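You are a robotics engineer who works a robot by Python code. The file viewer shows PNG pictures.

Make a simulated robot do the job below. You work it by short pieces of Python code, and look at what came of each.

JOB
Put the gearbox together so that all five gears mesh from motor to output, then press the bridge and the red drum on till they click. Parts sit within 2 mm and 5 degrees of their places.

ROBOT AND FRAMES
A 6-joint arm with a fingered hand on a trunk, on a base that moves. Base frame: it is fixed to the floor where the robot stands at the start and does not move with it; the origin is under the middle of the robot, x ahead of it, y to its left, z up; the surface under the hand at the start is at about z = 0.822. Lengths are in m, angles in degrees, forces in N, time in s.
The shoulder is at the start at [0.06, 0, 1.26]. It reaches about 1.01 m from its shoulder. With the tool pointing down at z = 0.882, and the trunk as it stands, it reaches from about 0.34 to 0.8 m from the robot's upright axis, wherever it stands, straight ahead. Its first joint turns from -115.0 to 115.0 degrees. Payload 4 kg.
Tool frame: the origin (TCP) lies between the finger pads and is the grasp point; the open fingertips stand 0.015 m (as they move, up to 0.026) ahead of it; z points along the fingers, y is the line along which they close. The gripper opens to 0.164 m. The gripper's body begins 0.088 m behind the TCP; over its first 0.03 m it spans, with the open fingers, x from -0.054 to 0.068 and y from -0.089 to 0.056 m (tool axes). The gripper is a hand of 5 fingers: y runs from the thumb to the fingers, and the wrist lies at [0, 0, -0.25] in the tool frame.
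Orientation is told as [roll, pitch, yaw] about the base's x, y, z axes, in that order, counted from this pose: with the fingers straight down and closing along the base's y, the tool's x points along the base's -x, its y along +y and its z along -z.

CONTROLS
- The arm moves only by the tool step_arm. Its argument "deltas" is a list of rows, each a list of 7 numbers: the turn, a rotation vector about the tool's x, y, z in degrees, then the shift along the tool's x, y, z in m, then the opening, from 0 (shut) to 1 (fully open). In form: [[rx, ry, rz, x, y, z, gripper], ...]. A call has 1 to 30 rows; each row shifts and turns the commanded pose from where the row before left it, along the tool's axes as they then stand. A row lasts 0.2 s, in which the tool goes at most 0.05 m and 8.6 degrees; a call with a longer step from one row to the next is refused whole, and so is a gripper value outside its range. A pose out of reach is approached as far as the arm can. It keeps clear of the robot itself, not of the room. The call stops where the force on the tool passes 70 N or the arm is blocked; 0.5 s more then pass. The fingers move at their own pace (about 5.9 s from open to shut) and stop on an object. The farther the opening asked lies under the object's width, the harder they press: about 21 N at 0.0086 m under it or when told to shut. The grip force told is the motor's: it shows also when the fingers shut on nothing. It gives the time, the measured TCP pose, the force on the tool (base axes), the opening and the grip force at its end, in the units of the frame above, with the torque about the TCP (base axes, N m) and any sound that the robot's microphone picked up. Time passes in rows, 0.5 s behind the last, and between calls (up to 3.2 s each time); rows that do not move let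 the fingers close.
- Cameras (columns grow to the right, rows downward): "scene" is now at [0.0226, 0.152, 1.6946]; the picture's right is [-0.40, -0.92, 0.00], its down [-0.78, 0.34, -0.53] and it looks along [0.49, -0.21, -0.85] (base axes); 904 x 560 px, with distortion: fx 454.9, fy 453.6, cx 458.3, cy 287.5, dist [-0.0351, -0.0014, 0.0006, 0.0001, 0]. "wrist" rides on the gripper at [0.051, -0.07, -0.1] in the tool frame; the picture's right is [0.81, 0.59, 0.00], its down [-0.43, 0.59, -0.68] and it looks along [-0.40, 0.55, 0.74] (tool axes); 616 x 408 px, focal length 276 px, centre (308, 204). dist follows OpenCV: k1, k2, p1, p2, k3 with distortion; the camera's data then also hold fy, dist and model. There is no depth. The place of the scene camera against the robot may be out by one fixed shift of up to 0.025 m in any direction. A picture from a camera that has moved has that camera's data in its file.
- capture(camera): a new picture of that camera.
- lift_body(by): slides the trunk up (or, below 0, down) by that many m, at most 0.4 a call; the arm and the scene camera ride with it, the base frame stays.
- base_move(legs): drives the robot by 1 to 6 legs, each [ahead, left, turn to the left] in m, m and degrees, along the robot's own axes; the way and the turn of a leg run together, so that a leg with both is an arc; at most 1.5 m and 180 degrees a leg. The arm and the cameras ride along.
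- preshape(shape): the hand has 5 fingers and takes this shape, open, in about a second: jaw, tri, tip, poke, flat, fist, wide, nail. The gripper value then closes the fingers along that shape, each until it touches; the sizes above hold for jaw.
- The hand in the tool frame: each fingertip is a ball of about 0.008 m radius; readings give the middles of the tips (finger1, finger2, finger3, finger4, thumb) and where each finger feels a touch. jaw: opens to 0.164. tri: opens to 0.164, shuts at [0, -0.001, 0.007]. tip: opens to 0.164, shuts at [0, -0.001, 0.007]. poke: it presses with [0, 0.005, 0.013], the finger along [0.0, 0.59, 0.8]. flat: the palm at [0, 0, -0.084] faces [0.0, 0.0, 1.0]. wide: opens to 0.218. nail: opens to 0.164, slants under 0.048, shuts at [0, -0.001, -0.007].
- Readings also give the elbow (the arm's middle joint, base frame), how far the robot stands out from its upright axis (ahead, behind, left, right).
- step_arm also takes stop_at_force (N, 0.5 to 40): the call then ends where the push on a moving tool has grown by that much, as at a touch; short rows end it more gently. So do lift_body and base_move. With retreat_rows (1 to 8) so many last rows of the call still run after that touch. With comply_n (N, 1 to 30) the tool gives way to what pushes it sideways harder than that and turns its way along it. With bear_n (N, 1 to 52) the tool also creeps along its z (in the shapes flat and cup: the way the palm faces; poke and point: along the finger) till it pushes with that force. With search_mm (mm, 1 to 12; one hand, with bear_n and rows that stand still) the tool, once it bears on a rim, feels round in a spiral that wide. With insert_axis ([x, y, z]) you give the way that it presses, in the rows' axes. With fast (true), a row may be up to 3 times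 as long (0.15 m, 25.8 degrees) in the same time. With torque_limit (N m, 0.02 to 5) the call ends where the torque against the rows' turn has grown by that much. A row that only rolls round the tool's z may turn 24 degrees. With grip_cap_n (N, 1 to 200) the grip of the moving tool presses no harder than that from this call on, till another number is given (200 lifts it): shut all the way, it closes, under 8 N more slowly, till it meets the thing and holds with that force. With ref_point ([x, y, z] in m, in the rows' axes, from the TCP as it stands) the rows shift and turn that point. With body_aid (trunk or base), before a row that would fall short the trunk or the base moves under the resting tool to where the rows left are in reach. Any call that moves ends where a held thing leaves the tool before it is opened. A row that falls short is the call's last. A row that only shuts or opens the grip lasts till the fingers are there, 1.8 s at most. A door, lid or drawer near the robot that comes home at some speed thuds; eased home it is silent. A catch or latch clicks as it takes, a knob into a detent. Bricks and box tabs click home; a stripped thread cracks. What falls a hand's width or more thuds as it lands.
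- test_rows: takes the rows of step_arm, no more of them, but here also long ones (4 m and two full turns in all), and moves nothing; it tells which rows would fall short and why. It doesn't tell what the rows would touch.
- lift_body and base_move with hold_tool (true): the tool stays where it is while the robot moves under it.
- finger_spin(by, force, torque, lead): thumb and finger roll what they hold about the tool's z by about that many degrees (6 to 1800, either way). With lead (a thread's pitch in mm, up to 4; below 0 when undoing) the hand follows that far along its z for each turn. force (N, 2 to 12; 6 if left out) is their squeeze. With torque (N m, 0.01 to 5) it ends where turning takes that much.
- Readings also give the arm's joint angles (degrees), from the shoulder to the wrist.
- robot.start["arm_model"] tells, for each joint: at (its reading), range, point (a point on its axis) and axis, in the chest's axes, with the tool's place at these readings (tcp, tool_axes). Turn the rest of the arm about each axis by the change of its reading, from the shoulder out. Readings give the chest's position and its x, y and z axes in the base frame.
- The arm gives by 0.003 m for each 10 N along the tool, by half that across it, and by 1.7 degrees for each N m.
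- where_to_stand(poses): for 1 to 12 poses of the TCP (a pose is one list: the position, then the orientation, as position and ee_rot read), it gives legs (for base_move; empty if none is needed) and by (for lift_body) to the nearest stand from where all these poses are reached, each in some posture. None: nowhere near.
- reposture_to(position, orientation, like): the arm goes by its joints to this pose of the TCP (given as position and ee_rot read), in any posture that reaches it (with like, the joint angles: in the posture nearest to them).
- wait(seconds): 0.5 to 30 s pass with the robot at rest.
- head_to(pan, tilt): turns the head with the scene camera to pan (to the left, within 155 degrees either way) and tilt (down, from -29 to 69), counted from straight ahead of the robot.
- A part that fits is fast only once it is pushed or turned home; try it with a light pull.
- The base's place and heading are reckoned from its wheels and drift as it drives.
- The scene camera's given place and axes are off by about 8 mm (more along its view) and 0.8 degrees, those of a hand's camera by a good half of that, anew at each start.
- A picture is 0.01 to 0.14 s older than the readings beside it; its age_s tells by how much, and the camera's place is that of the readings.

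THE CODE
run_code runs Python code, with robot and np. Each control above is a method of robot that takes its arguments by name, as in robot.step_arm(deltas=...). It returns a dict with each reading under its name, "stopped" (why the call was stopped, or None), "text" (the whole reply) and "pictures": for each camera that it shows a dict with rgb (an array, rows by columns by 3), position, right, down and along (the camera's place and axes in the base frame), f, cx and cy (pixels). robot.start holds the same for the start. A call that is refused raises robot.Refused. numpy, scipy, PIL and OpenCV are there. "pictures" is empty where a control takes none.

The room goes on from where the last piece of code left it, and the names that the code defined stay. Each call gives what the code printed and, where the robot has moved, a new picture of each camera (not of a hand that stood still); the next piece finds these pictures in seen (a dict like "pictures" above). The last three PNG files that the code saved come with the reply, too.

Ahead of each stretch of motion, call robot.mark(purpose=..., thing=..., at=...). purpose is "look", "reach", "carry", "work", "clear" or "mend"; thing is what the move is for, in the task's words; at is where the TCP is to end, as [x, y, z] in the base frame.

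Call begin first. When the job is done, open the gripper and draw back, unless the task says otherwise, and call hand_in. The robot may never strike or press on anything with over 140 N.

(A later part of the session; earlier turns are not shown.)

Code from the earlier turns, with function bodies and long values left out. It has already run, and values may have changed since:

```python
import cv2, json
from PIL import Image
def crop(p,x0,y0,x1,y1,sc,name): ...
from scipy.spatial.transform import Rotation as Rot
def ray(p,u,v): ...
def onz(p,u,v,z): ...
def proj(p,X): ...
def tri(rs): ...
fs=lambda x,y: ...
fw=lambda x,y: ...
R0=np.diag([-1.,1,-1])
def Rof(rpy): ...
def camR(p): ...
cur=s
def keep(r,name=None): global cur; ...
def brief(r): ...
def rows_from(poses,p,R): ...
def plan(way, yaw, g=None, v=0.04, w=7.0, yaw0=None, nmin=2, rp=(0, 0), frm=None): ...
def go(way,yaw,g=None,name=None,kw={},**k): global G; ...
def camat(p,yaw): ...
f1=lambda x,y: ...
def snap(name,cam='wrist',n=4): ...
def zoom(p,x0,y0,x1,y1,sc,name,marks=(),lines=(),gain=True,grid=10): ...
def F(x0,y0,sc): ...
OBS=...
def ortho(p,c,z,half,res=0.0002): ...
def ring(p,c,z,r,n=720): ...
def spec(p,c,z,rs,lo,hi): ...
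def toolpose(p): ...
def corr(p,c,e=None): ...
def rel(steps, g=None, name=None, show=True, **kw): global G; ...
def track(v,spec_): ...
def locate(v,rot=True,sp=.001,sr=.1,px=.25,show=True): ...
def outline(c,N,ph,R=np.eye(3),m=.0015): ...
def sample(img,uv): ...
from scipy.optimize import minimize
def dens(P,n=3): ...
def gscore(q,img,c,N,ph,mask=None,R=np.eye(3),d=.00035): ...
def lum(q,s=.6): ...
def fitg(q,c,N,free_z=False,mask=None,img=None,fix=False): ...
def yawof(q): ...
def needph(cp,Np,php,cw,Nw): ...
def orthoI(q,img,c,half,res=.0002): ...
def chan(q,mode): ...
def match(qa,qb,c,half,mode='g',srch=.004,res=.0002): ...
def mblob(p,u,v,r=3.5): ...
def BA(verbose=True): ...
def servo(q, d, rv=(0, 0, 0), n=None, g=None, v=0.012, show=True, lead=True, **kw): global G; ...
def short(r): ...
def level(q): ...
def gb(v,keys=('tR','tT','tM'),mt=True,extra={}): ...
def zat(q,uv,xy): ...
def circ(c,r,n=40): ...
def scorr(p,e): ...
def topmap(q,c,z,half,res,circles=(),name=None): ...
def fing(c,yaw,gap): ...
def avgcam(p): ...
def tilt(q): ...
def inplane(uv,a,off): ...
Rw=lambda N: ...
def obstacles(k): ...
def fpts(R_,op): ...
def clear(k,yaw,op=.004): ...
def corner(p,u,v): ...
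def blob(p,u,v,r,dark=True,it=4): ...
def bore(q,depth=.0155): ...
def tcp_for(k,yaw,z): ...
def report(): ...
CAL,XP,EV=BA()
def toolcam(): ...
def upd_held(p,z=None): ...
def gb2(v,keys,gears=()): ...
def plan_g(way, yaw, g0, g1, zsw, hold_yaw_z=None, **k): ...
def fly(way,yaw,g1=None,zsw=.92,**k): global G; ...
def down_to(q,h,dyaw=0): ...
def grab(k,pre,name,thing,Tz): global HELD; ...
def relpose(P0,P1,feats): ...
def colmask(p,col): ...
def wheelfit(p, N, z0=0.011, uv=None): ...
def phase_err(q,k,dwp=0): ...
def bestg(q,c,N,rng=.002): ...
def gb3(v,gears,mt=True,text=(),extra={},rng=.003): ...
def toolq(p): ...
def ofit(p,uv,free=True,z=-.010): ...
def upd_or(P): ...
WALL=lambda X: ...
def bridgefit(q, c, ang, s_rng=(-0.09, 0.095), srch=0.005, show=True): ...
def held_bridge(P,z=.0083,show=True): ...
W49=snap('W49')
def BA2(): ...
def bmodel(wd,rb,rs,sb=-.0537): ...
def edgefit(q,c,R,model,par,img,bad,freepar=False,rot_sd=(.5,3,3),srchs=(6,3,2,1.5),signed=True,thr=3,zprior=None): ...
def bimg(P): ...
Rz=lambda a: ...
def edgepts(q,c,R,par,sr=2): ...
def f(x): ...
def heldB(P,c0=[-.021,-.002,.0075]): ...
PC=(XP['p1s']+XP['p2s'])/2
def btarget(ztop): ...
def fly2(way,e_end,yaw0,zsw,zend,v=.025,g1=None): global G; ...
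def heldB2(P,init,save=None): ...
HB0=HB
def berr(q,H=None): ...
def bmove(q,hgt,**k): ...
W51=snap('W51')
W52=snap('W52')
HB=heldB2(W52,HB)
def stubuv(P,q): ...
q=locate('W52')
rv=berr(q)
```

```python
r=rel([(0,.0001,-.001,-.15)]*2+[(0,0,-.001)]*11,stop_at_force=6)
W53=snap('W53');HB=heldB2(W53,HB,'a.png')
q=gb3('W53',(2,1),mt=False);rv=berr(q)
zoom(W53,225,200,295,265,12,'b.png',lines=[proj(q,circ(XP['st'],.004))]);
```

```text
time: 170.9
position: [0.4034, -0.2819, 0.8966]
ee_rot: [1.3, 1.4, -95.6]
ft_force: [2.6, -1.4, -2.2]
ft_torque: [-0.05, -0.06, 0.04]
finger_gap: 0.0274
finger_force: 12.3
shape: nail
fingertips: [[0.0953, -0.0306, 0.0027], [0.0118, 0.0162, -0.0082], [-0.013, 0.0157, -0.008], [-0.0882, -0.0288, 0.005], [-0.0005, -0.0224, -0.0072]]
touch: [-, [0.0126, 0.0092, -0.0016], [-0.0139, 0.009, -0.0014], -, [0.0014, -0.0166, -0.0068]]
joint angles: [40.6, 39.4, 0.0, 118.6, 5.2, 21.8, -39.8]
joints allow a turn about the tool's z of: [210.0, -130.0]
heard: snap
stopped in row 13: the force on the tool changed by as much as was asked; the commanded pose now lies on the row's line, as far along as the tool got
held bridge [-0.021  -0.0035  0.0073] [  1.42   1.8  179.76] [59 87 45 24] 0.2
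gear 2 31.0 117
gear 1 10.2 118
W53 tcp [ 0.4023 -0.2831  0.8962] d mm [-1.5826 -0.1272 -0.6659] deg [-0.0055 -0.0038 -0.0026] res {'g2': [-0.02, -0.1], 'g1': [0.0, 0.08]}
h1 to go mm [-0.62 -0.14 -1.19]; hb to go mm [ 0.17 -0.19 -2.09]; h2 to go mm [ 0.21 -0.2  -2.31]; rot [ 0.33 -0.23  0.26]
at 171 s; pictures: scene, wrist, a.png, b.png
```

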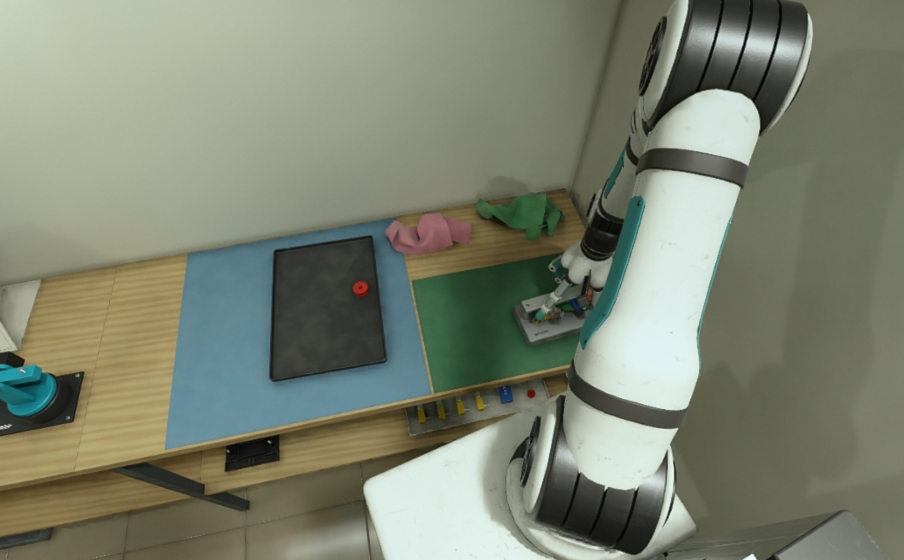

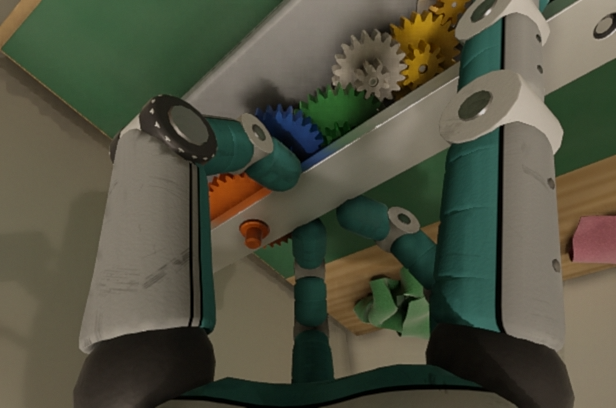

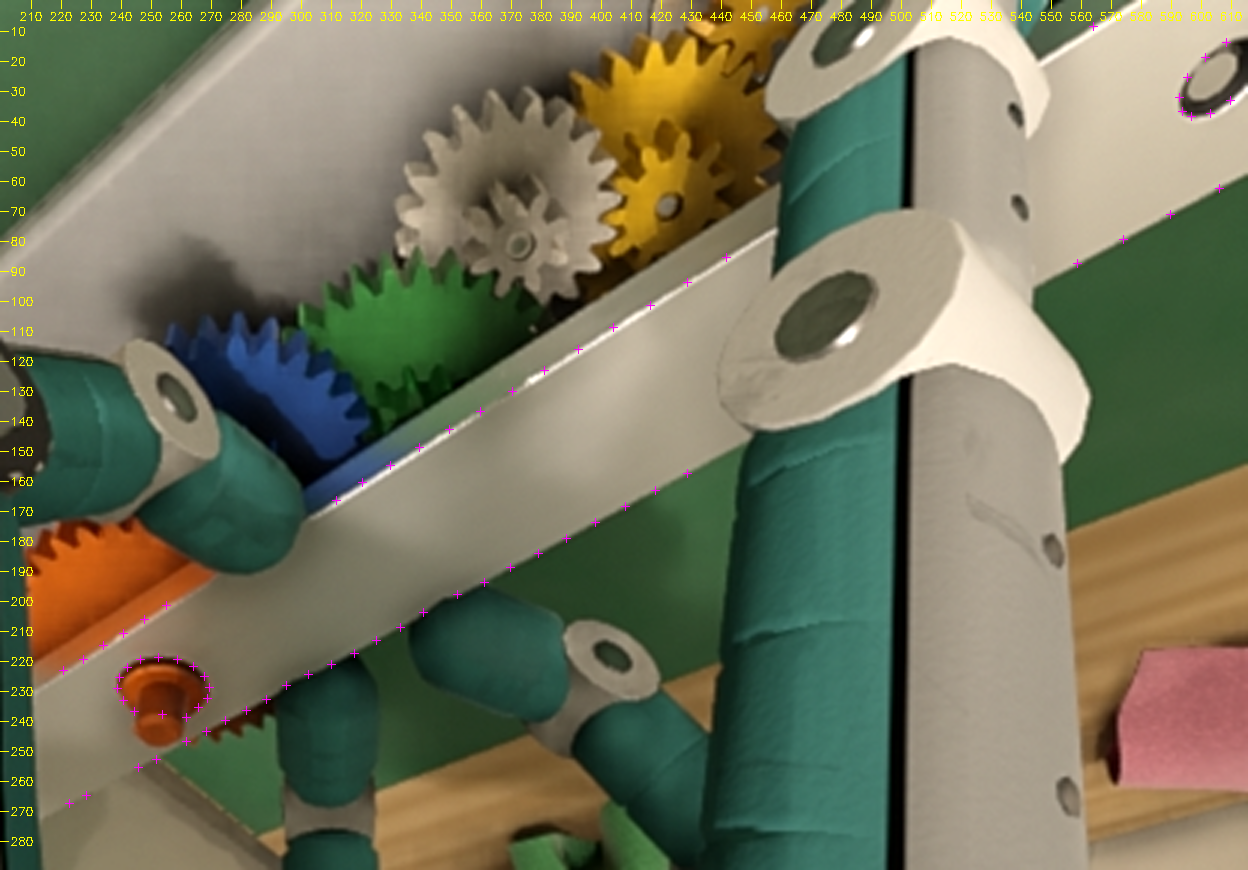

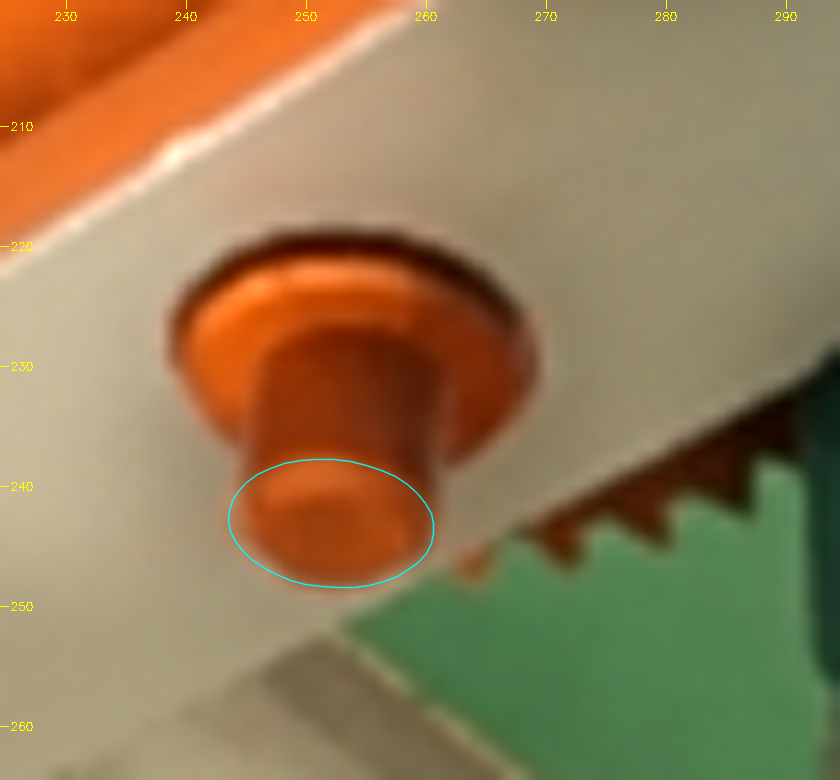

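```python
qt=toolq(W49);c_,R_=R0@HB0[0],R0@HB0[1];im=cv2.GaussianBlur(W49['rgb'].astype(np.float32).sum(2),(0,0),.5)
th=np.arange(.003,.011,.00025)
for P,H in((W49,HB0),(W53,HB)):
    qt=toolq(P);c_,R_=R0@H[0],R0@H[1];im=cv2.GaussianBlur(P['rgb'].astype(np.float32).sum(2),(0,0),.5)
    pr=np.array([sample(im,proj(qt,c_+np.array([[s_,-.013,-t] for s_ in np.arange(-.005,.04,.001)])@R_.T)).mean() for t in th]);pr2=np.array([sample(im,proj(qt,c_+np.array([[s_,.013,-t] for s_ in np.arange(-.005,.04,.001)])@R_.T)).mean() for t in th])
    print(th[abs(np.gradient(pr2)).argmax()],np.gradient(pr2).round(1))
robot.mark(purpose='work',thing='bridge',at=[0.402,-0.283,0.895])
r=rel([(0,0,0)]*7,bear_n=12)
W54=snap('W54');H=heldB2(W54,HB)
q=gb3('W54',(2,1),mt=False);rv=berr(q,H)
Image.fromarray(np.vstack([np.hstack([zoom(P,225,205,290,260,9,None),zoom(P,551,0,616,55,9,None)]) for P in(W53,W54)])).save('a.png')
```

```text
0.007250000000000004 [  0.2   0.3   0.3   0.3   0.2   0.2   0.1   0.1   0.2   0.3   0.3   0.1  -0.6  -2.1  -4.3  -7.1  -9.6 -11.2 -11.2  -9.5  -6.8  -4.   -1.8  -0.3   0.3   0.5
   0.5   0.4   0.3   0.3   0.3   0.2]
0.007500000000000004 [  0.3   0.4   0.4   0.5   0.6   0.6   0.7   0.8   0.9   1.    1.    0.5  -1.1  -3.9  -9.  -15.9 -23.5 -30.2 -33.9 -33.6 -29.5 -22.4 -14.2  -6.8  -1.4   1.3
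   2.4   2.5   2.2   1.9   1.3   1. ]
time: 172.5
position: [0.4026, -0.2831, 0.8957]
ee_rot: [1.5, 1.4, -95.6]
ft_force: [1.5, 0.5, 10.4]
mean force: [1.95, -0.09, 9.84]
ft_torque: [-0.01, -0.08, 0.01]
finger_gap: 0.0283
finger_force: 11.9
shape: nail
fingertips: [[0.0953, -0.0306, 0.0027], [0.0128, 0.0152, -0.0095], [-0.013, 0.0157, -0.008], [-0.0882, -0.0288, 0.005], [-0.0005, -0.0224, -0.0072]]
touch: [-, [0.013, 0.0094, -0.0024], [-0.0138, 0.0088, -0.0022], -, [0.0003, -0.0167, -0.0084]]
joint angles: [40.7, 39.7, 0.0, 118.5, 5.5, 21.5, -40.1]
joints allow a turn about the tool's z of: [210.0, -130.0]
held bridge [-0.0211 -0.0036  0.0083] [  1.71   1.87 179.69] [61 87 44 22] 0.2
gear 2 30.8 110
gear 1 10.3 129
W54 tcp [ 0.4022 -0.2832  0.8958] d mm [ 0.5678  0.885  -0.2937] deg [-0.0038 -0.0088 -0.0282] res {'g2': [0.07, -0.14], 'g1': [-0.04, 0.13]}
h1 to go mm [-0.48 -0.18 -1.47]; hb to go mm [ 0.57 -0.26 -2.79]; h2 to go mm [ 0.68 -0.28 -3.13]; rot [ 0.49 -0.33  0.37]
at 173 s; pictures: scene, wrist, a.png
```

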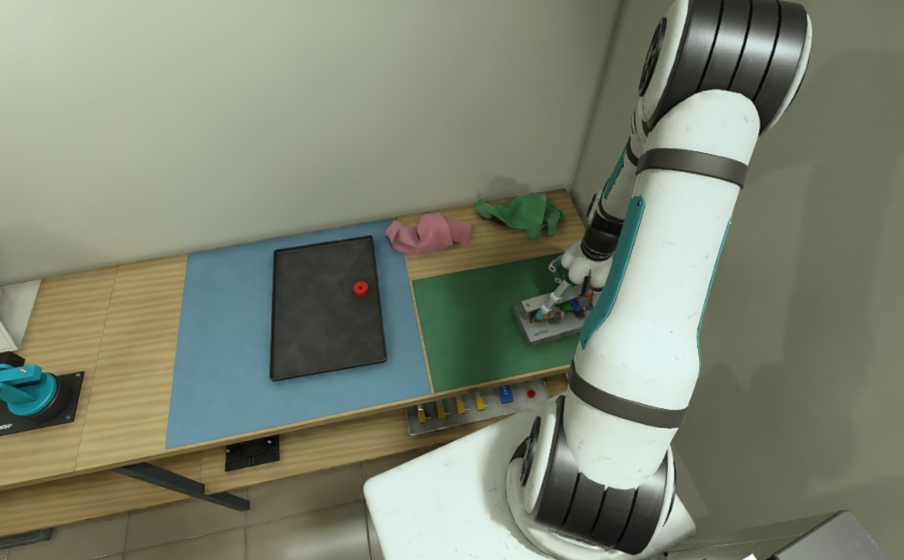

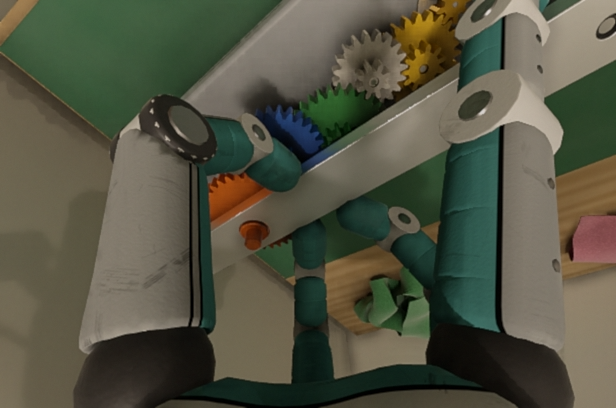

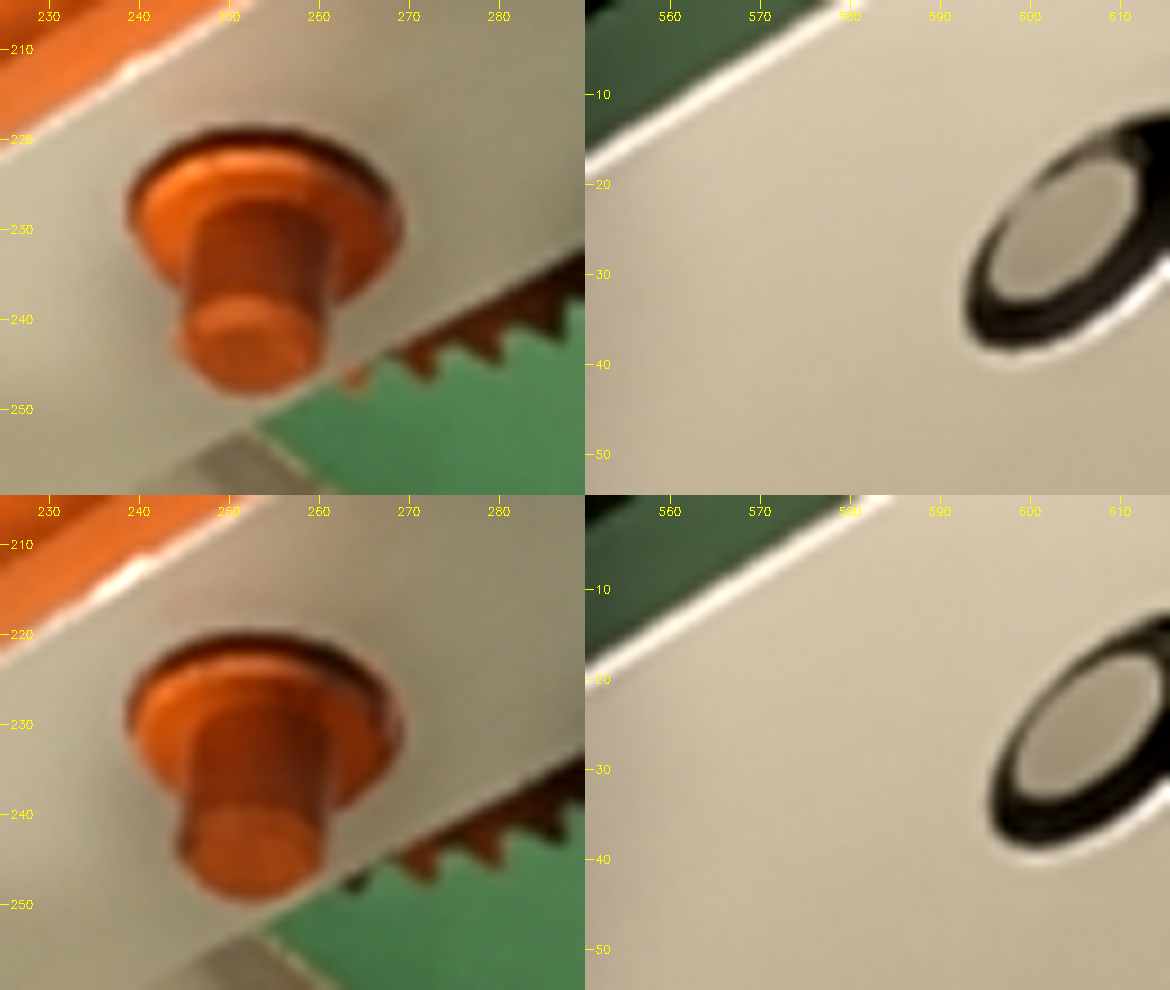

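```python
r=rel([(0,0,.0011)]*5+[(0,0,0)]*2,show=False);short(r)
W55=snap('W55');H=heldB2(W55,HB)
q=gb3('W55',(2,1),mt=False);rv=berr(q,H)
Image.fromarray(np.vstack([np.hstack([zoom(P,225,205,290,260,9,None),zoom(P,551,0,616,55,9,None)]) for P in(W55,)])).save('a.png')
```

```text
time: 174.0 | position: [0.4027, -0.283, 0.896] | ee_rot: [1.4, 1.6, -95.7] | ft_force: [4.4, -1.6, -0.4] | mean force: [3.28, -0.94, -0.47] | ft_torque: [-0.04, -0.06, -0.03] | finger_gap: 0.0267 | finger_force: 11.3 | joint angles: [40.7, 39.4, 0.0, 118.6, 5.5, 21.7, -40.1]
held bridge [-0.021  -0.0033  0.0073] [  1.61   1.85 179.8 ] [59 88 45 24] 0.19
gear 2 31.2 117
gear 1 10.0 116
W55 tcp [ 0.4021 -0.2832  0.8963] d mm [-0.3107 -0.0622 -0.2312] deg [-0.0021 -0.0034 -0.0058] res {'g2': [-0.01, -0.06], 'g1': [-0.0, 0.06]}
h1 to go mm [-0.59 -0.1  -1.29]; hb to go mm [ 0.34 -0.15 -2.2 ]; h2 to go mm [ 0.42 -0.17 -2.43]; rot [ 0.33 -0.34  0.32]
at 174 s; pictures: scene, wrist, a.png
```

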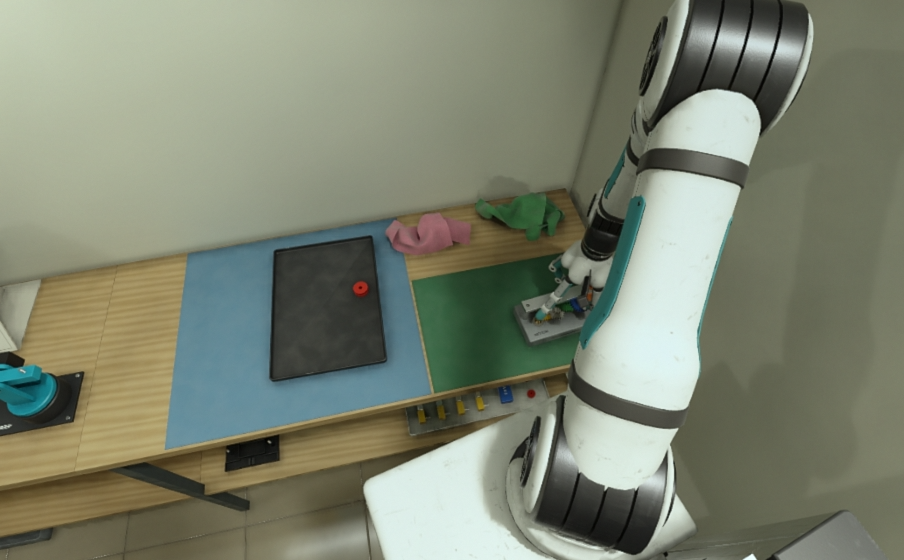

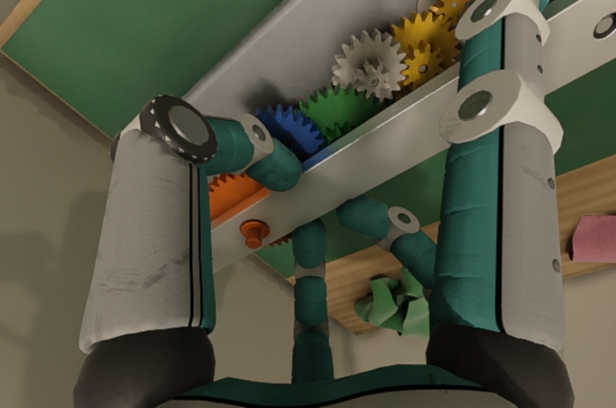

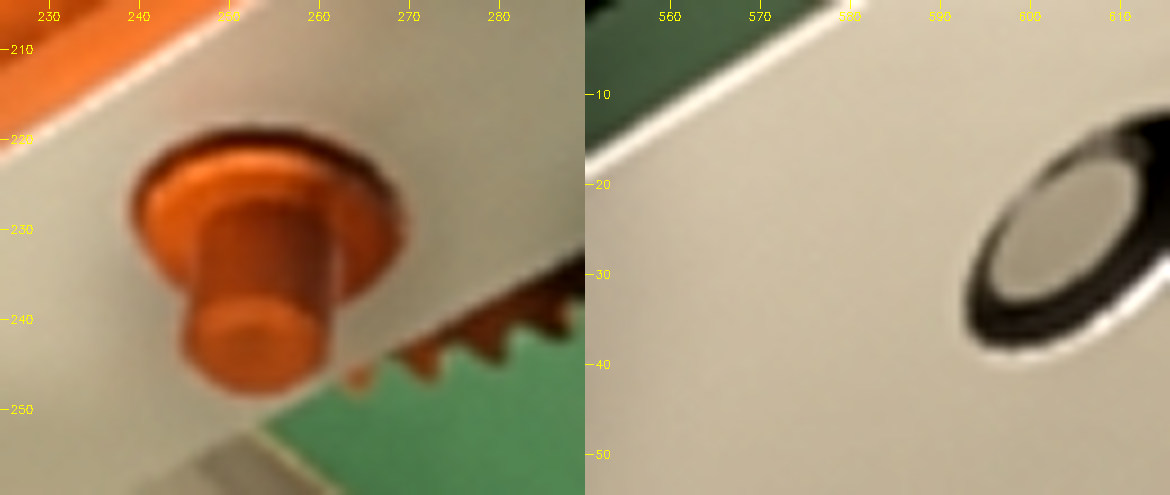

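```python
r=rel([(.0002,0,.001)]*2+[(0,0,0)]*2,show=False);short(r)
W56=snap('W56');H=heldB2(W56,HB)
q=gb3('W56',(2,1),mt=False);rv=berr(q,H)
Image.fromarray(np.vstack([np.hstack([zoom(P,225,205,290,260,9,None),zoom(P,551,0,616,55,9,None)]) for P in(W56,)])).save('a.png')
print('finger 4 spread, wall clearance',WALL(q['t']+q['R']@[-.1135,-.037,-.011])+.003-.009)
```

```text
time: 174.9 | position: [0.4018, -0.2818, 0.8977] | ee_rot: [1.2, 1.6, -95.7] | ft_force: [-0.1, -2.9, -3.8] | mean force: [0.05, -2.28, -4.91] | ft_torque: [0.0, -0.07, 0.0] | finger_gap: 0.0259 | finger_force: 11.4 | joint angles: [40.6, 39.3, 0.0, 118.6, 5.4, 22.0, -39.9]
held bridge [-0.0207 -0.0032  0.0064] [  1.64   1.81 179.94] [60 89 43 28] 0.2
gear 2 31.0 125
gear 1 10.4 116
W56 tcp [ 0.4022 -0.2829  0.8967] d mm [-0.1439 -0.167   0.3427] deg [ 0.0088 -0.005  -0.0024] res {'g2': [-0.08, -0.03], 'g1': [0.07, 0.04]}
h1 to go mm [-0.43 -0.04 -1.06]; hb to go mm [-0.1  -0.04 -1.66]; h2 to go mm [-0.18 -0.04 -1.82]; rot [ 0.2  -0.44  0.08]
finger 4 spread, wall clearance 0.006816586479522222
at 175 s; pictures: scene, wrist, a.png
```

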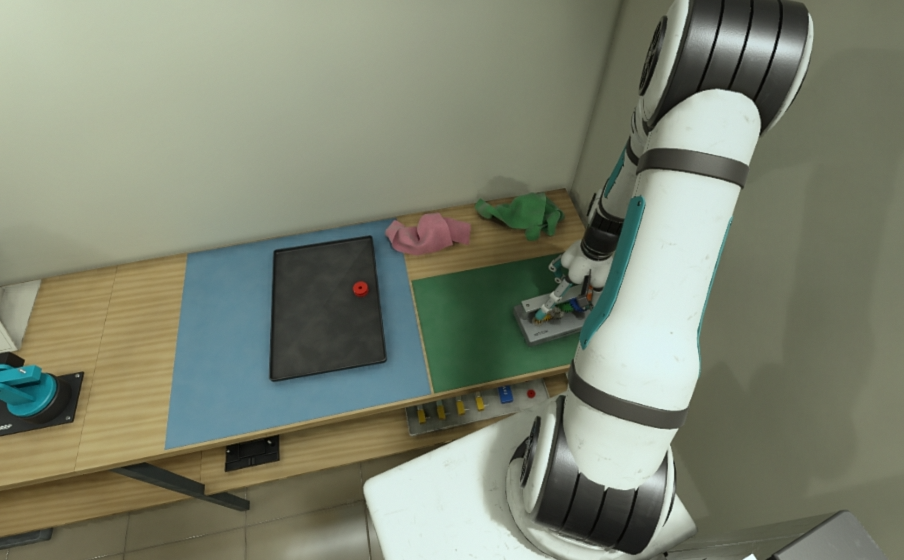

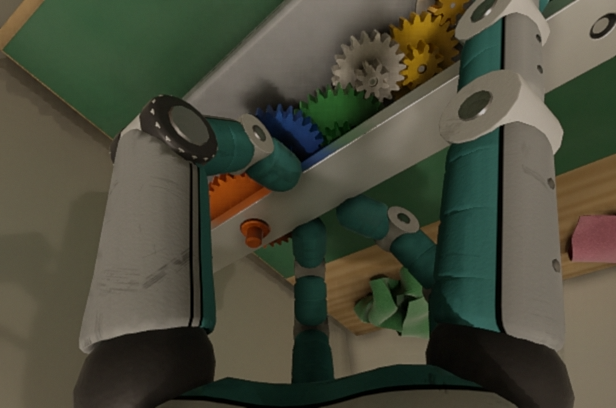

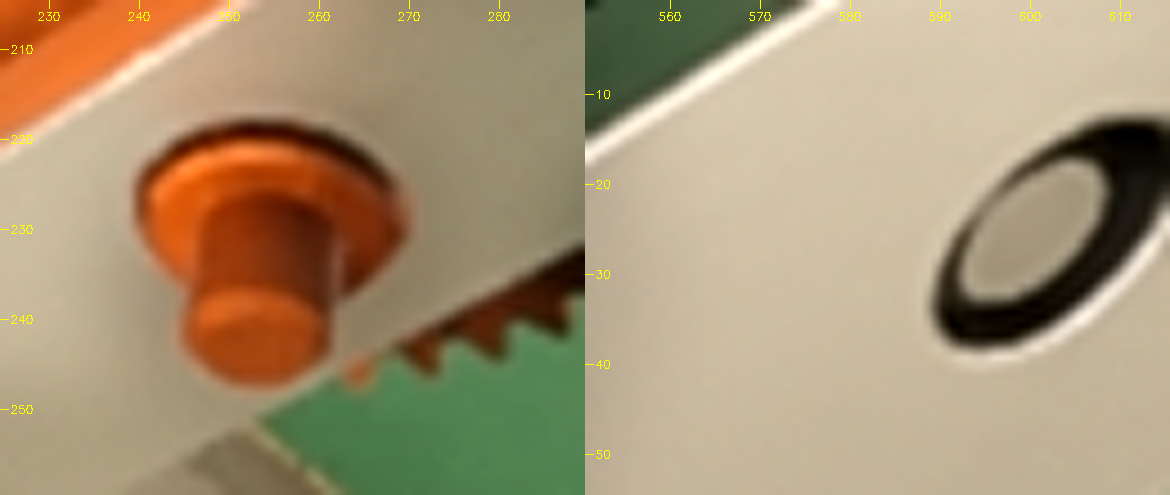

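```python
robot.mark(purpose='clear',thing='bridge',at=[0.403,-0.275,0.94])
r=rel([(0,0,-.0015),(0,0,0),(0,.0005,0),(.0002,.002,.001),(.0003,.003,.004)],g=0.044/0.164,stop_at_force=12)
W57=snap('W57');zoom(W57,190,0,616,290,3,'a.png');
assert np.linalg.norm(cur['ft_force'])<2.5 and cur['finger_gap']>.036
DR=np.array([.6328,.1278,.8405])
robot.mark(purpose='reach',thing='red drum',at=[0.6328,0.1278,0.8285])
x,y,_=cur['position']
fly2([[x+.001,y+.008,.95],[DR[0]-.008,DR[1]-.015,.935],[DR[0],DR[1],.862]],[0,0,-90],-95,.92,.89,v=.03)
W58=snap('W58')
```

```text
time: 176.4
position: [0.4032, -0.2755, 0.9026]
ee_rot: [1.1, 1.6, -95.7]
ft_force: [0.2, -1.1, 0.6]
ft_torque: [-0.02, 0.01, 0.02]
finger_gap: 0.0414
finger_force: 0.0
shape: nail
fingertips: [[0.1107, -0.036, -0.0089], [0.018, 0.024, -0.0068], [-0.0181, 0.0242, -0.007], [-0.112, -0.0354, -0.0096], [-0.0002, -0.0297, -0.0071]]
joint angles: [40.0, 38.3, 0.0, 119.4, 5.1, 22.2, -39.0]
joints allow a turn about the tool's z of: [210.0, -130.0]
time: 181.0
position: [0.6331, 0.127, 0.8623]
ee_rot: [0.3, -0.2, -90.2]
ft_force: [0.0, 0.5, 0.0]
ft_torque: [0.01, 0.0, 0.0]
finger_gap: 0.0414
finger_force: 0.1
shape: nail
fingertips: [[0.1117, -0.0365, -0.0103], [0.018, 0.024, -0.0068], [-0.0181, 0.0242, -0.007], [-0.1095, -0.0356, -0.0083], [-0.0002, -0.0297, -0.0071]]
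joint angles: [-12.6, 56.7, 0.0, 87.7, -0.3, 35.2, 13.1]
joints allow a turn about the tool's z of: [160.0, -180.0]
at 181 s; pictures: scene, wrist, a.png
```

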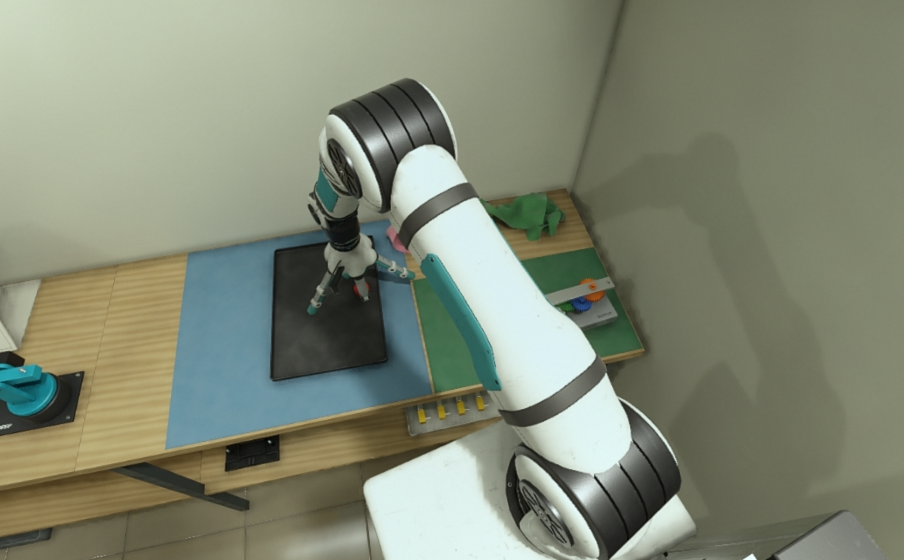

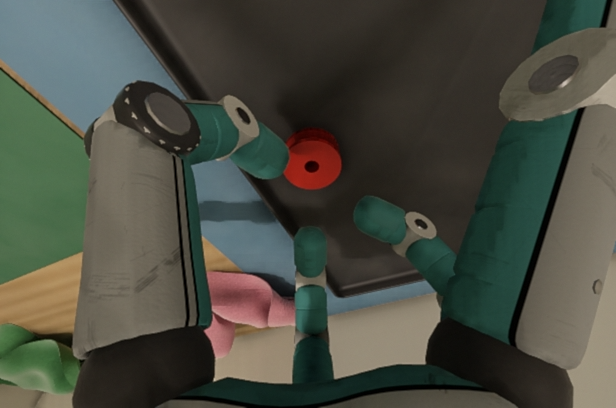

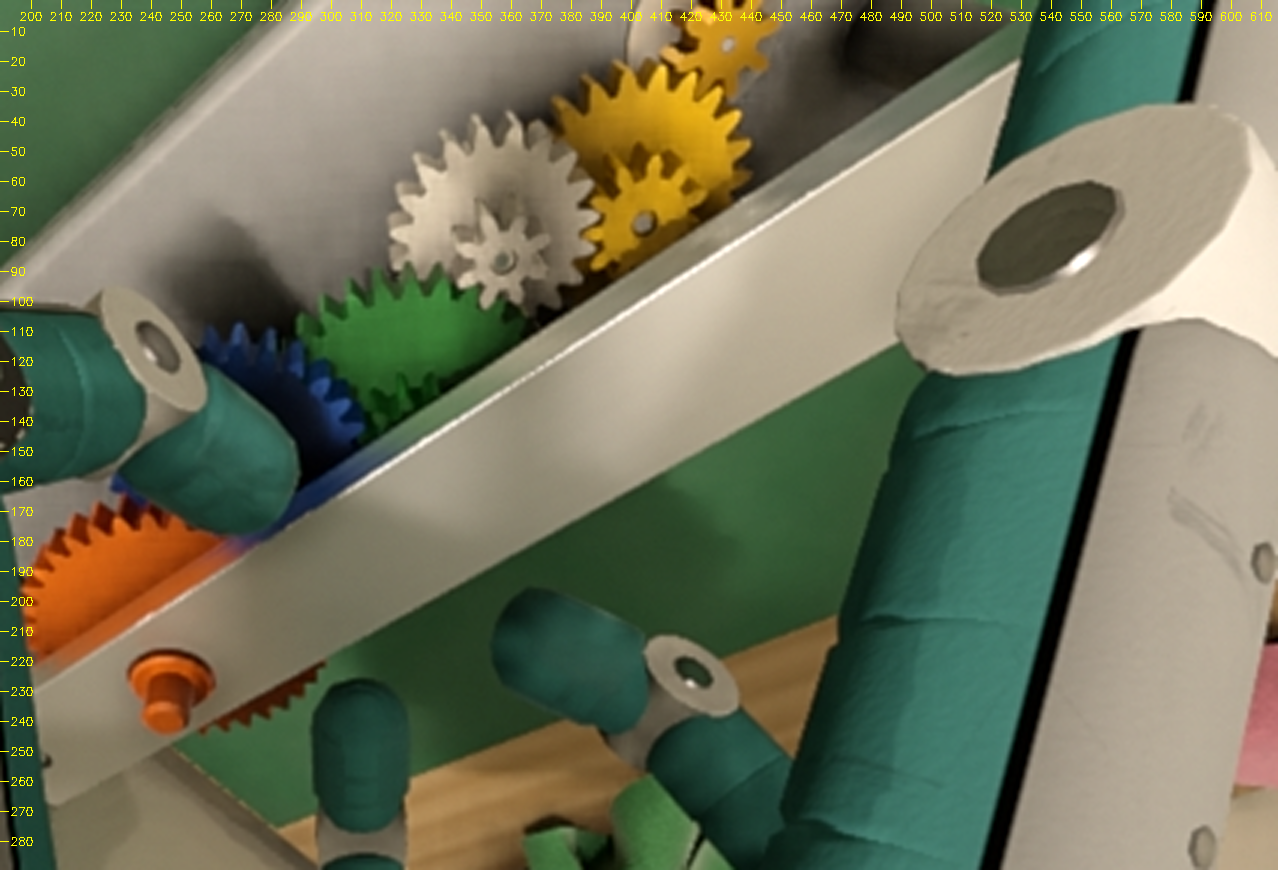

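```python
def dmodel(ro,ri):
    t=np.linspace(0,2*np.pi,72,endpoint=False);D=np.stack([np.cos(t),np.sin(t),0*t],1)
    return np.vstack([D*ro,D[::2]*ri]),np.vstack([D,-D[::2]]),np.r_[np.zeros(72,int),np.ones(36,int)]
q=avgcam(W58);h=onz(q,*blob(W58,311,166,10),.8405);print(h,q['t'])
o=edgefit(q,h,np.eye(3),dmodel,[.016,.004],*bimg(W58),freepar=True,rot_sd=(.01,.01,.01),srchs=(3,2,1.5),zprior=(.8405,.00001))
d=h-q['t'];d[2]=.8285-q['t'][2]
servo(q,d,tilt(q)*.7,v=.005,stop_at_force=4)
W59=snap('W59');q=avgcam(W59);h=onz(q,*blob(W59,*proj(q,h)[0],13),.8405);print(h-q['t'])
o=edgefit(q,h,np.eye(3),dmodel,[.016,.004],*bimg(W59),freepar=True,rot_sd=(.01,.01,.01),srchs=(3,2,1.5),zprior=(.8405,.00001));DP=o[2]
zoom(W59,250,140,390,270,7,'a.png',marks=o[3]);
```

```text
[0.6332 0.1265 0.8405] [0.6323 0.1269 0.8626]
n [58 36] med px 0.11 c [0.6333 0.1264 0.8405] rpy [-0.  0. -0.] par [16.0077  3.8427]
time: 183.8 | position: [0.6344, 0.1256, 0.8284] | ee_rot: [-0.1, 0.0, -90.2] | ft_force: [0.6, 0.2, -0.1] | ft_torque: [0.04, -0.01, -0.01] | finger_gap: 0.0414 | finger_force: 0.0 | joint angles: [-12.3, 61.5, 0.0, 84.7, 0.1, 33.9, 12.4]
[-0.0001  0.0011  0.012 ]
n [61 36] med px 0.1 c [0.6344 0.1267 0.8405] rpy [-0. -0. -0.] par [16.057   3.9032]
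at 184 s; pictures: scene, wrist, a.png
```

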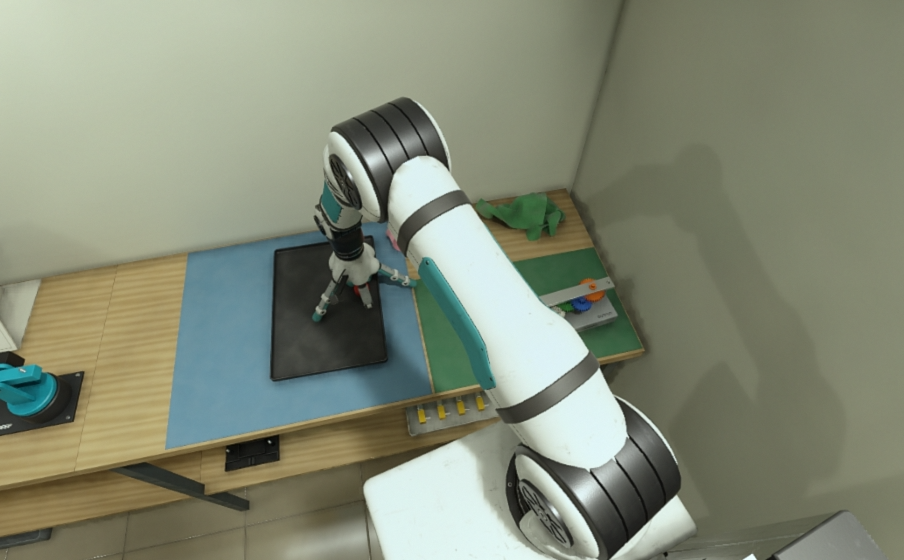

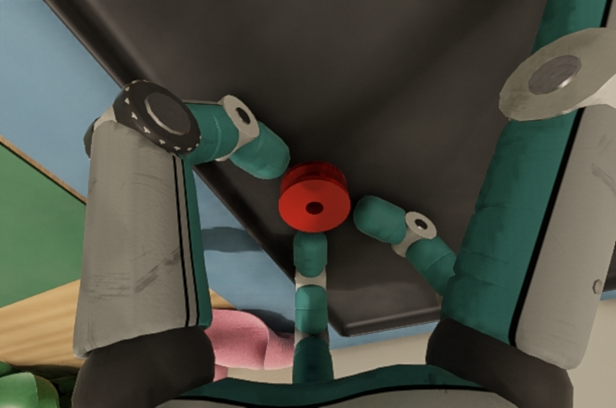

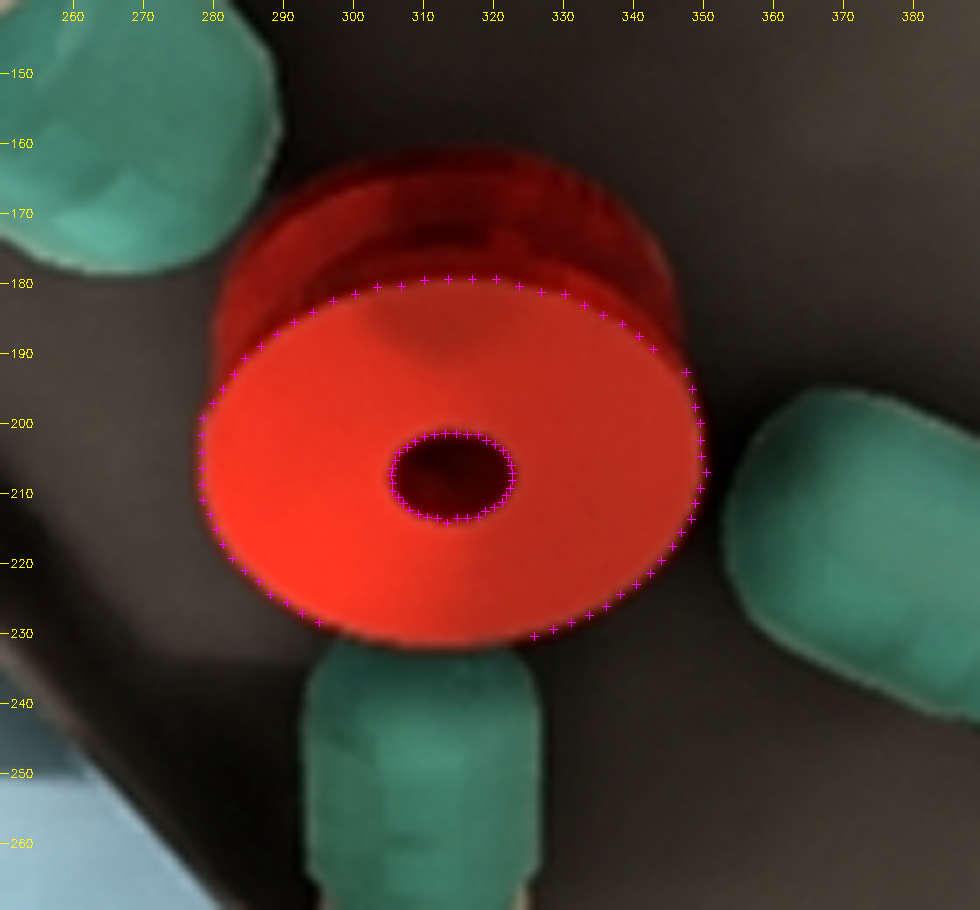

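```python
r=rel([(0,.0004,0),(0,.0003,0),(0,0,0)],g=0.018/0.164,grip_cap_n=16)
W60=snap('W60',n=2)
robot.mark(purpose='carry',thing='red drum',at=[0.3953,-0.3159,0.907])
assert cur['finger_force']>6
r=rel([(0,0,.004),(0,0,.008),(0,0,.008),(0,0,.008),(0,0,.004)])
W61=snap('W61')
def heldD(P,c0=(0,0,.012)):
    qt=toolq(P);h=onz(qt,*blob(P,*proj(qt,c0)[0],13),c0[2]);return edgefit(qt,h,np.eye(3),dmodel,DP,*bimg(P),rot_sd=(5,5,.01),srchs=(4,2,1.5))
for P in(W59,W60,W61):o=heldD(P)
zoom(W61,250,140,390,270,7,'a.png',marks=o[3],lines=[proj(toolq(W61),o[0]+(circ([0,0,-.014],.016))@o[1].T)]);
```

```text
time: 185.5
position: [0.6346, 0.1253, 0.8292]
ee_rot: [-0.3, 0.1, -90.2]
ft_force: [-0.6, 0.3, 2.7]
ft_torque: [0.04, 0.11, -0.04]
finger_gap: 0.0259
finger_force: 14.4
shape: nail
fingertips: [[0.1039, -0.0349, -0.0033], [0.0117, 0.0171, -0.0075], [-0.0129, 0.0168, -0.0075], [-0.0992, -0.0318, 0.0], [-0.0002, -0.0195, -0.0081]]
touch: [[0.1041, -0.0341, 0.0028], [0.0078, 0.0137, -0.0052], [-0.0104, 0.0112, -0.0046], [-0.0993, -0.0323, 0.007], [0.0012, -0.0144, -0.0063]]
joint angles: [-12.2, 61.4, 0.0, 84.7, 0.5, 34.0, 12.0]
joints allow a turn about the tool's z of: [160.0, -180.0]
time: 187.0
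position: [0.6346, 0.1268, 0.8612]
ee_rot: [-0.2, -0.1, -90.1]
ft_force: [0.0, -0.5, -0.9]
ft_torque: [-0.02, 0.02, 0.03]
finger_gap: 0.026
finger_force: 11.4
shape: nail
fingertips: [[0.0941, -0.0313, 0.0031], [0.0117, 0.0171, -0.0075], [-0.0129, 0.0168, -0.0075], [-0.0895, -0.0286, 0.005], [-0.0002, -0.0195, -0.0081]]
touch: [-, [0.0079, 0.0124, -0.0058], [-0.0093, 0.011, -0.005], -, [0.0013, -0.0152, -0.0049]]
joint angles: [-12.3, 57.2, 0.0, 87.0, 0.1, 35.8, 12.5]
joints allow a turn about the tool's z of: [160.0, -180.0]
n [61 36] med px 0.11 c [-0.0009  0.0001  0.012 ] rpy [ 0.19 -0.11 -0.  ] par [16.057   3.9032]
n [39 36] med px 0.11 c [0.0004 0.0004 0.014 ] rpy [0.29 0.45 0.  ] par [16.057   3.9032]
n [27 36] med px 0.11 c [0.     0.0004 0.0141] rpy [-0.01  0.51 -0.  ] par [16.057   3.9032]
at 187 s; pictures: scene, wrist, a.png
```

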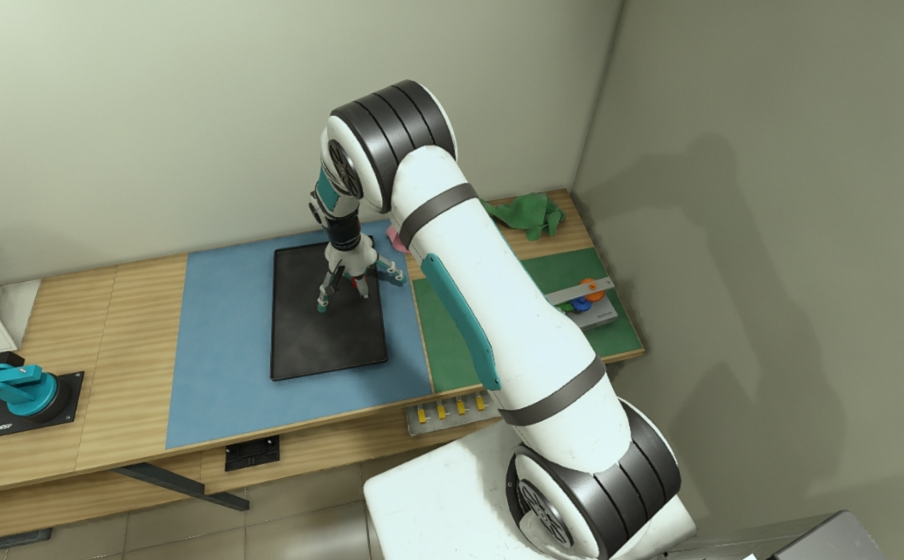

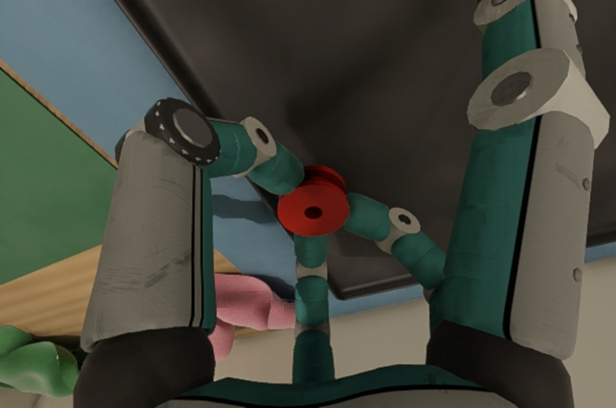

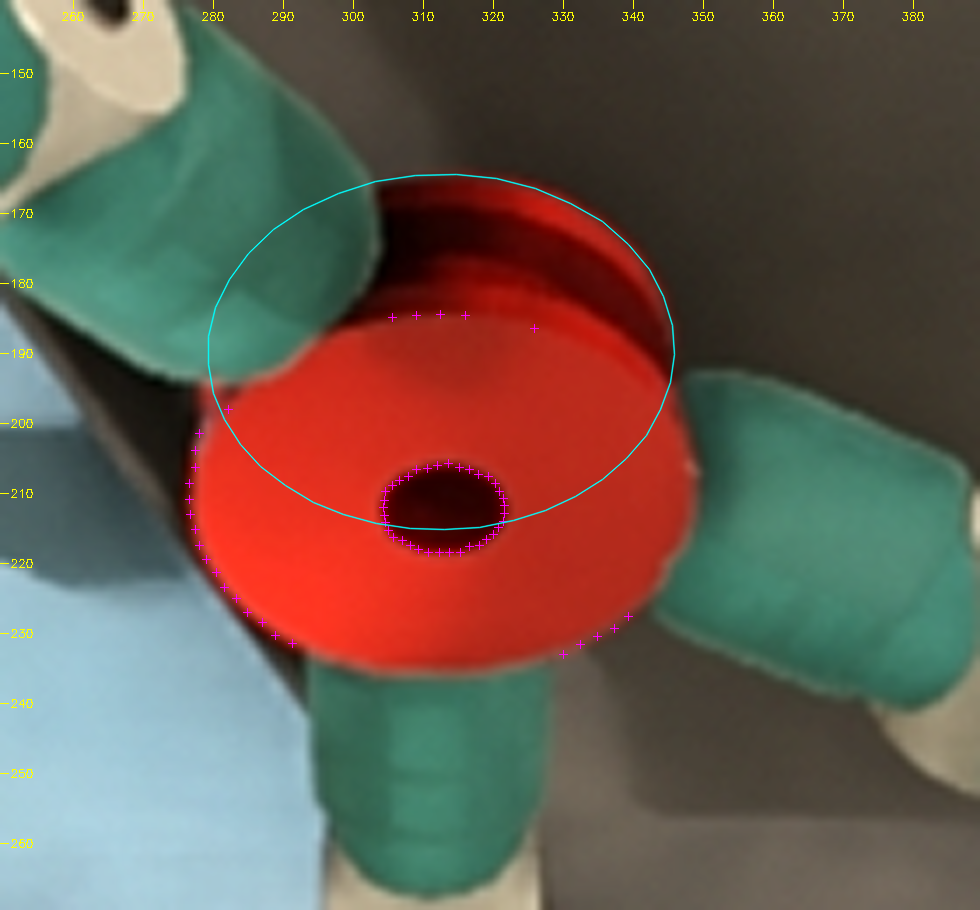

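```python
x,y,_=cur['position'];T=np.r_[XP['st'][:2],.942]
fly2([[x-.004,y-.008,.955],[T[0]+.003,T[1]+.006,.975],T],[0,0,-152],-90,.88,.962,v=.028)
W62=snap('W62');o=heldD(W62,(0,0,.014));HD=(R0@o[0],R0@o[1])
q=avgcam(W62)
zoom(W62,230,0,430,250,4,'a.png',marks=proj(q,np.array([XP[k] for k in('st','g4','g2','p2t')])));
```

```text
time: 192.7
position: [0.3956, -0.3176, 0.9383]
ee_rot: [-0.3, -0.1, -151.8]
ft_force: [-1.1, -0.1, 0.4]
ft_torque: [-0.06, 0.03, 0.01]
finger_gap: 0.0256
finger_force: 11.2
shape: nail
fingertips: [[0.0888, -0.0293, 0.0053], [0.0131, 0.0178, -0.0082], [-0.0116, 0.0156, -0.0069], [-0.0895, -0.0286, 0.005], [-0.0002, -0.0195, -0.0081]]
touch: [-, [0.008, 0.0129, -0.0053], [-0.0102, 0.0116, -0.0057], -, [0.0005, -0.0152, -0.0057]]
joint angles: [43.4, 35.0, 0.0, 116.6, 0.1, 28.5, 18.4]
joints allow a turn about the tool's z of: [150.0, -190.0]
n [26 32] med px 0.28 c [0.0034 0.0048 0.0077] rpy [-0.03  1.93 -0.  ] par [16.057   3.9032]
at 193 s; pictures: scene, wrist, a.png
```

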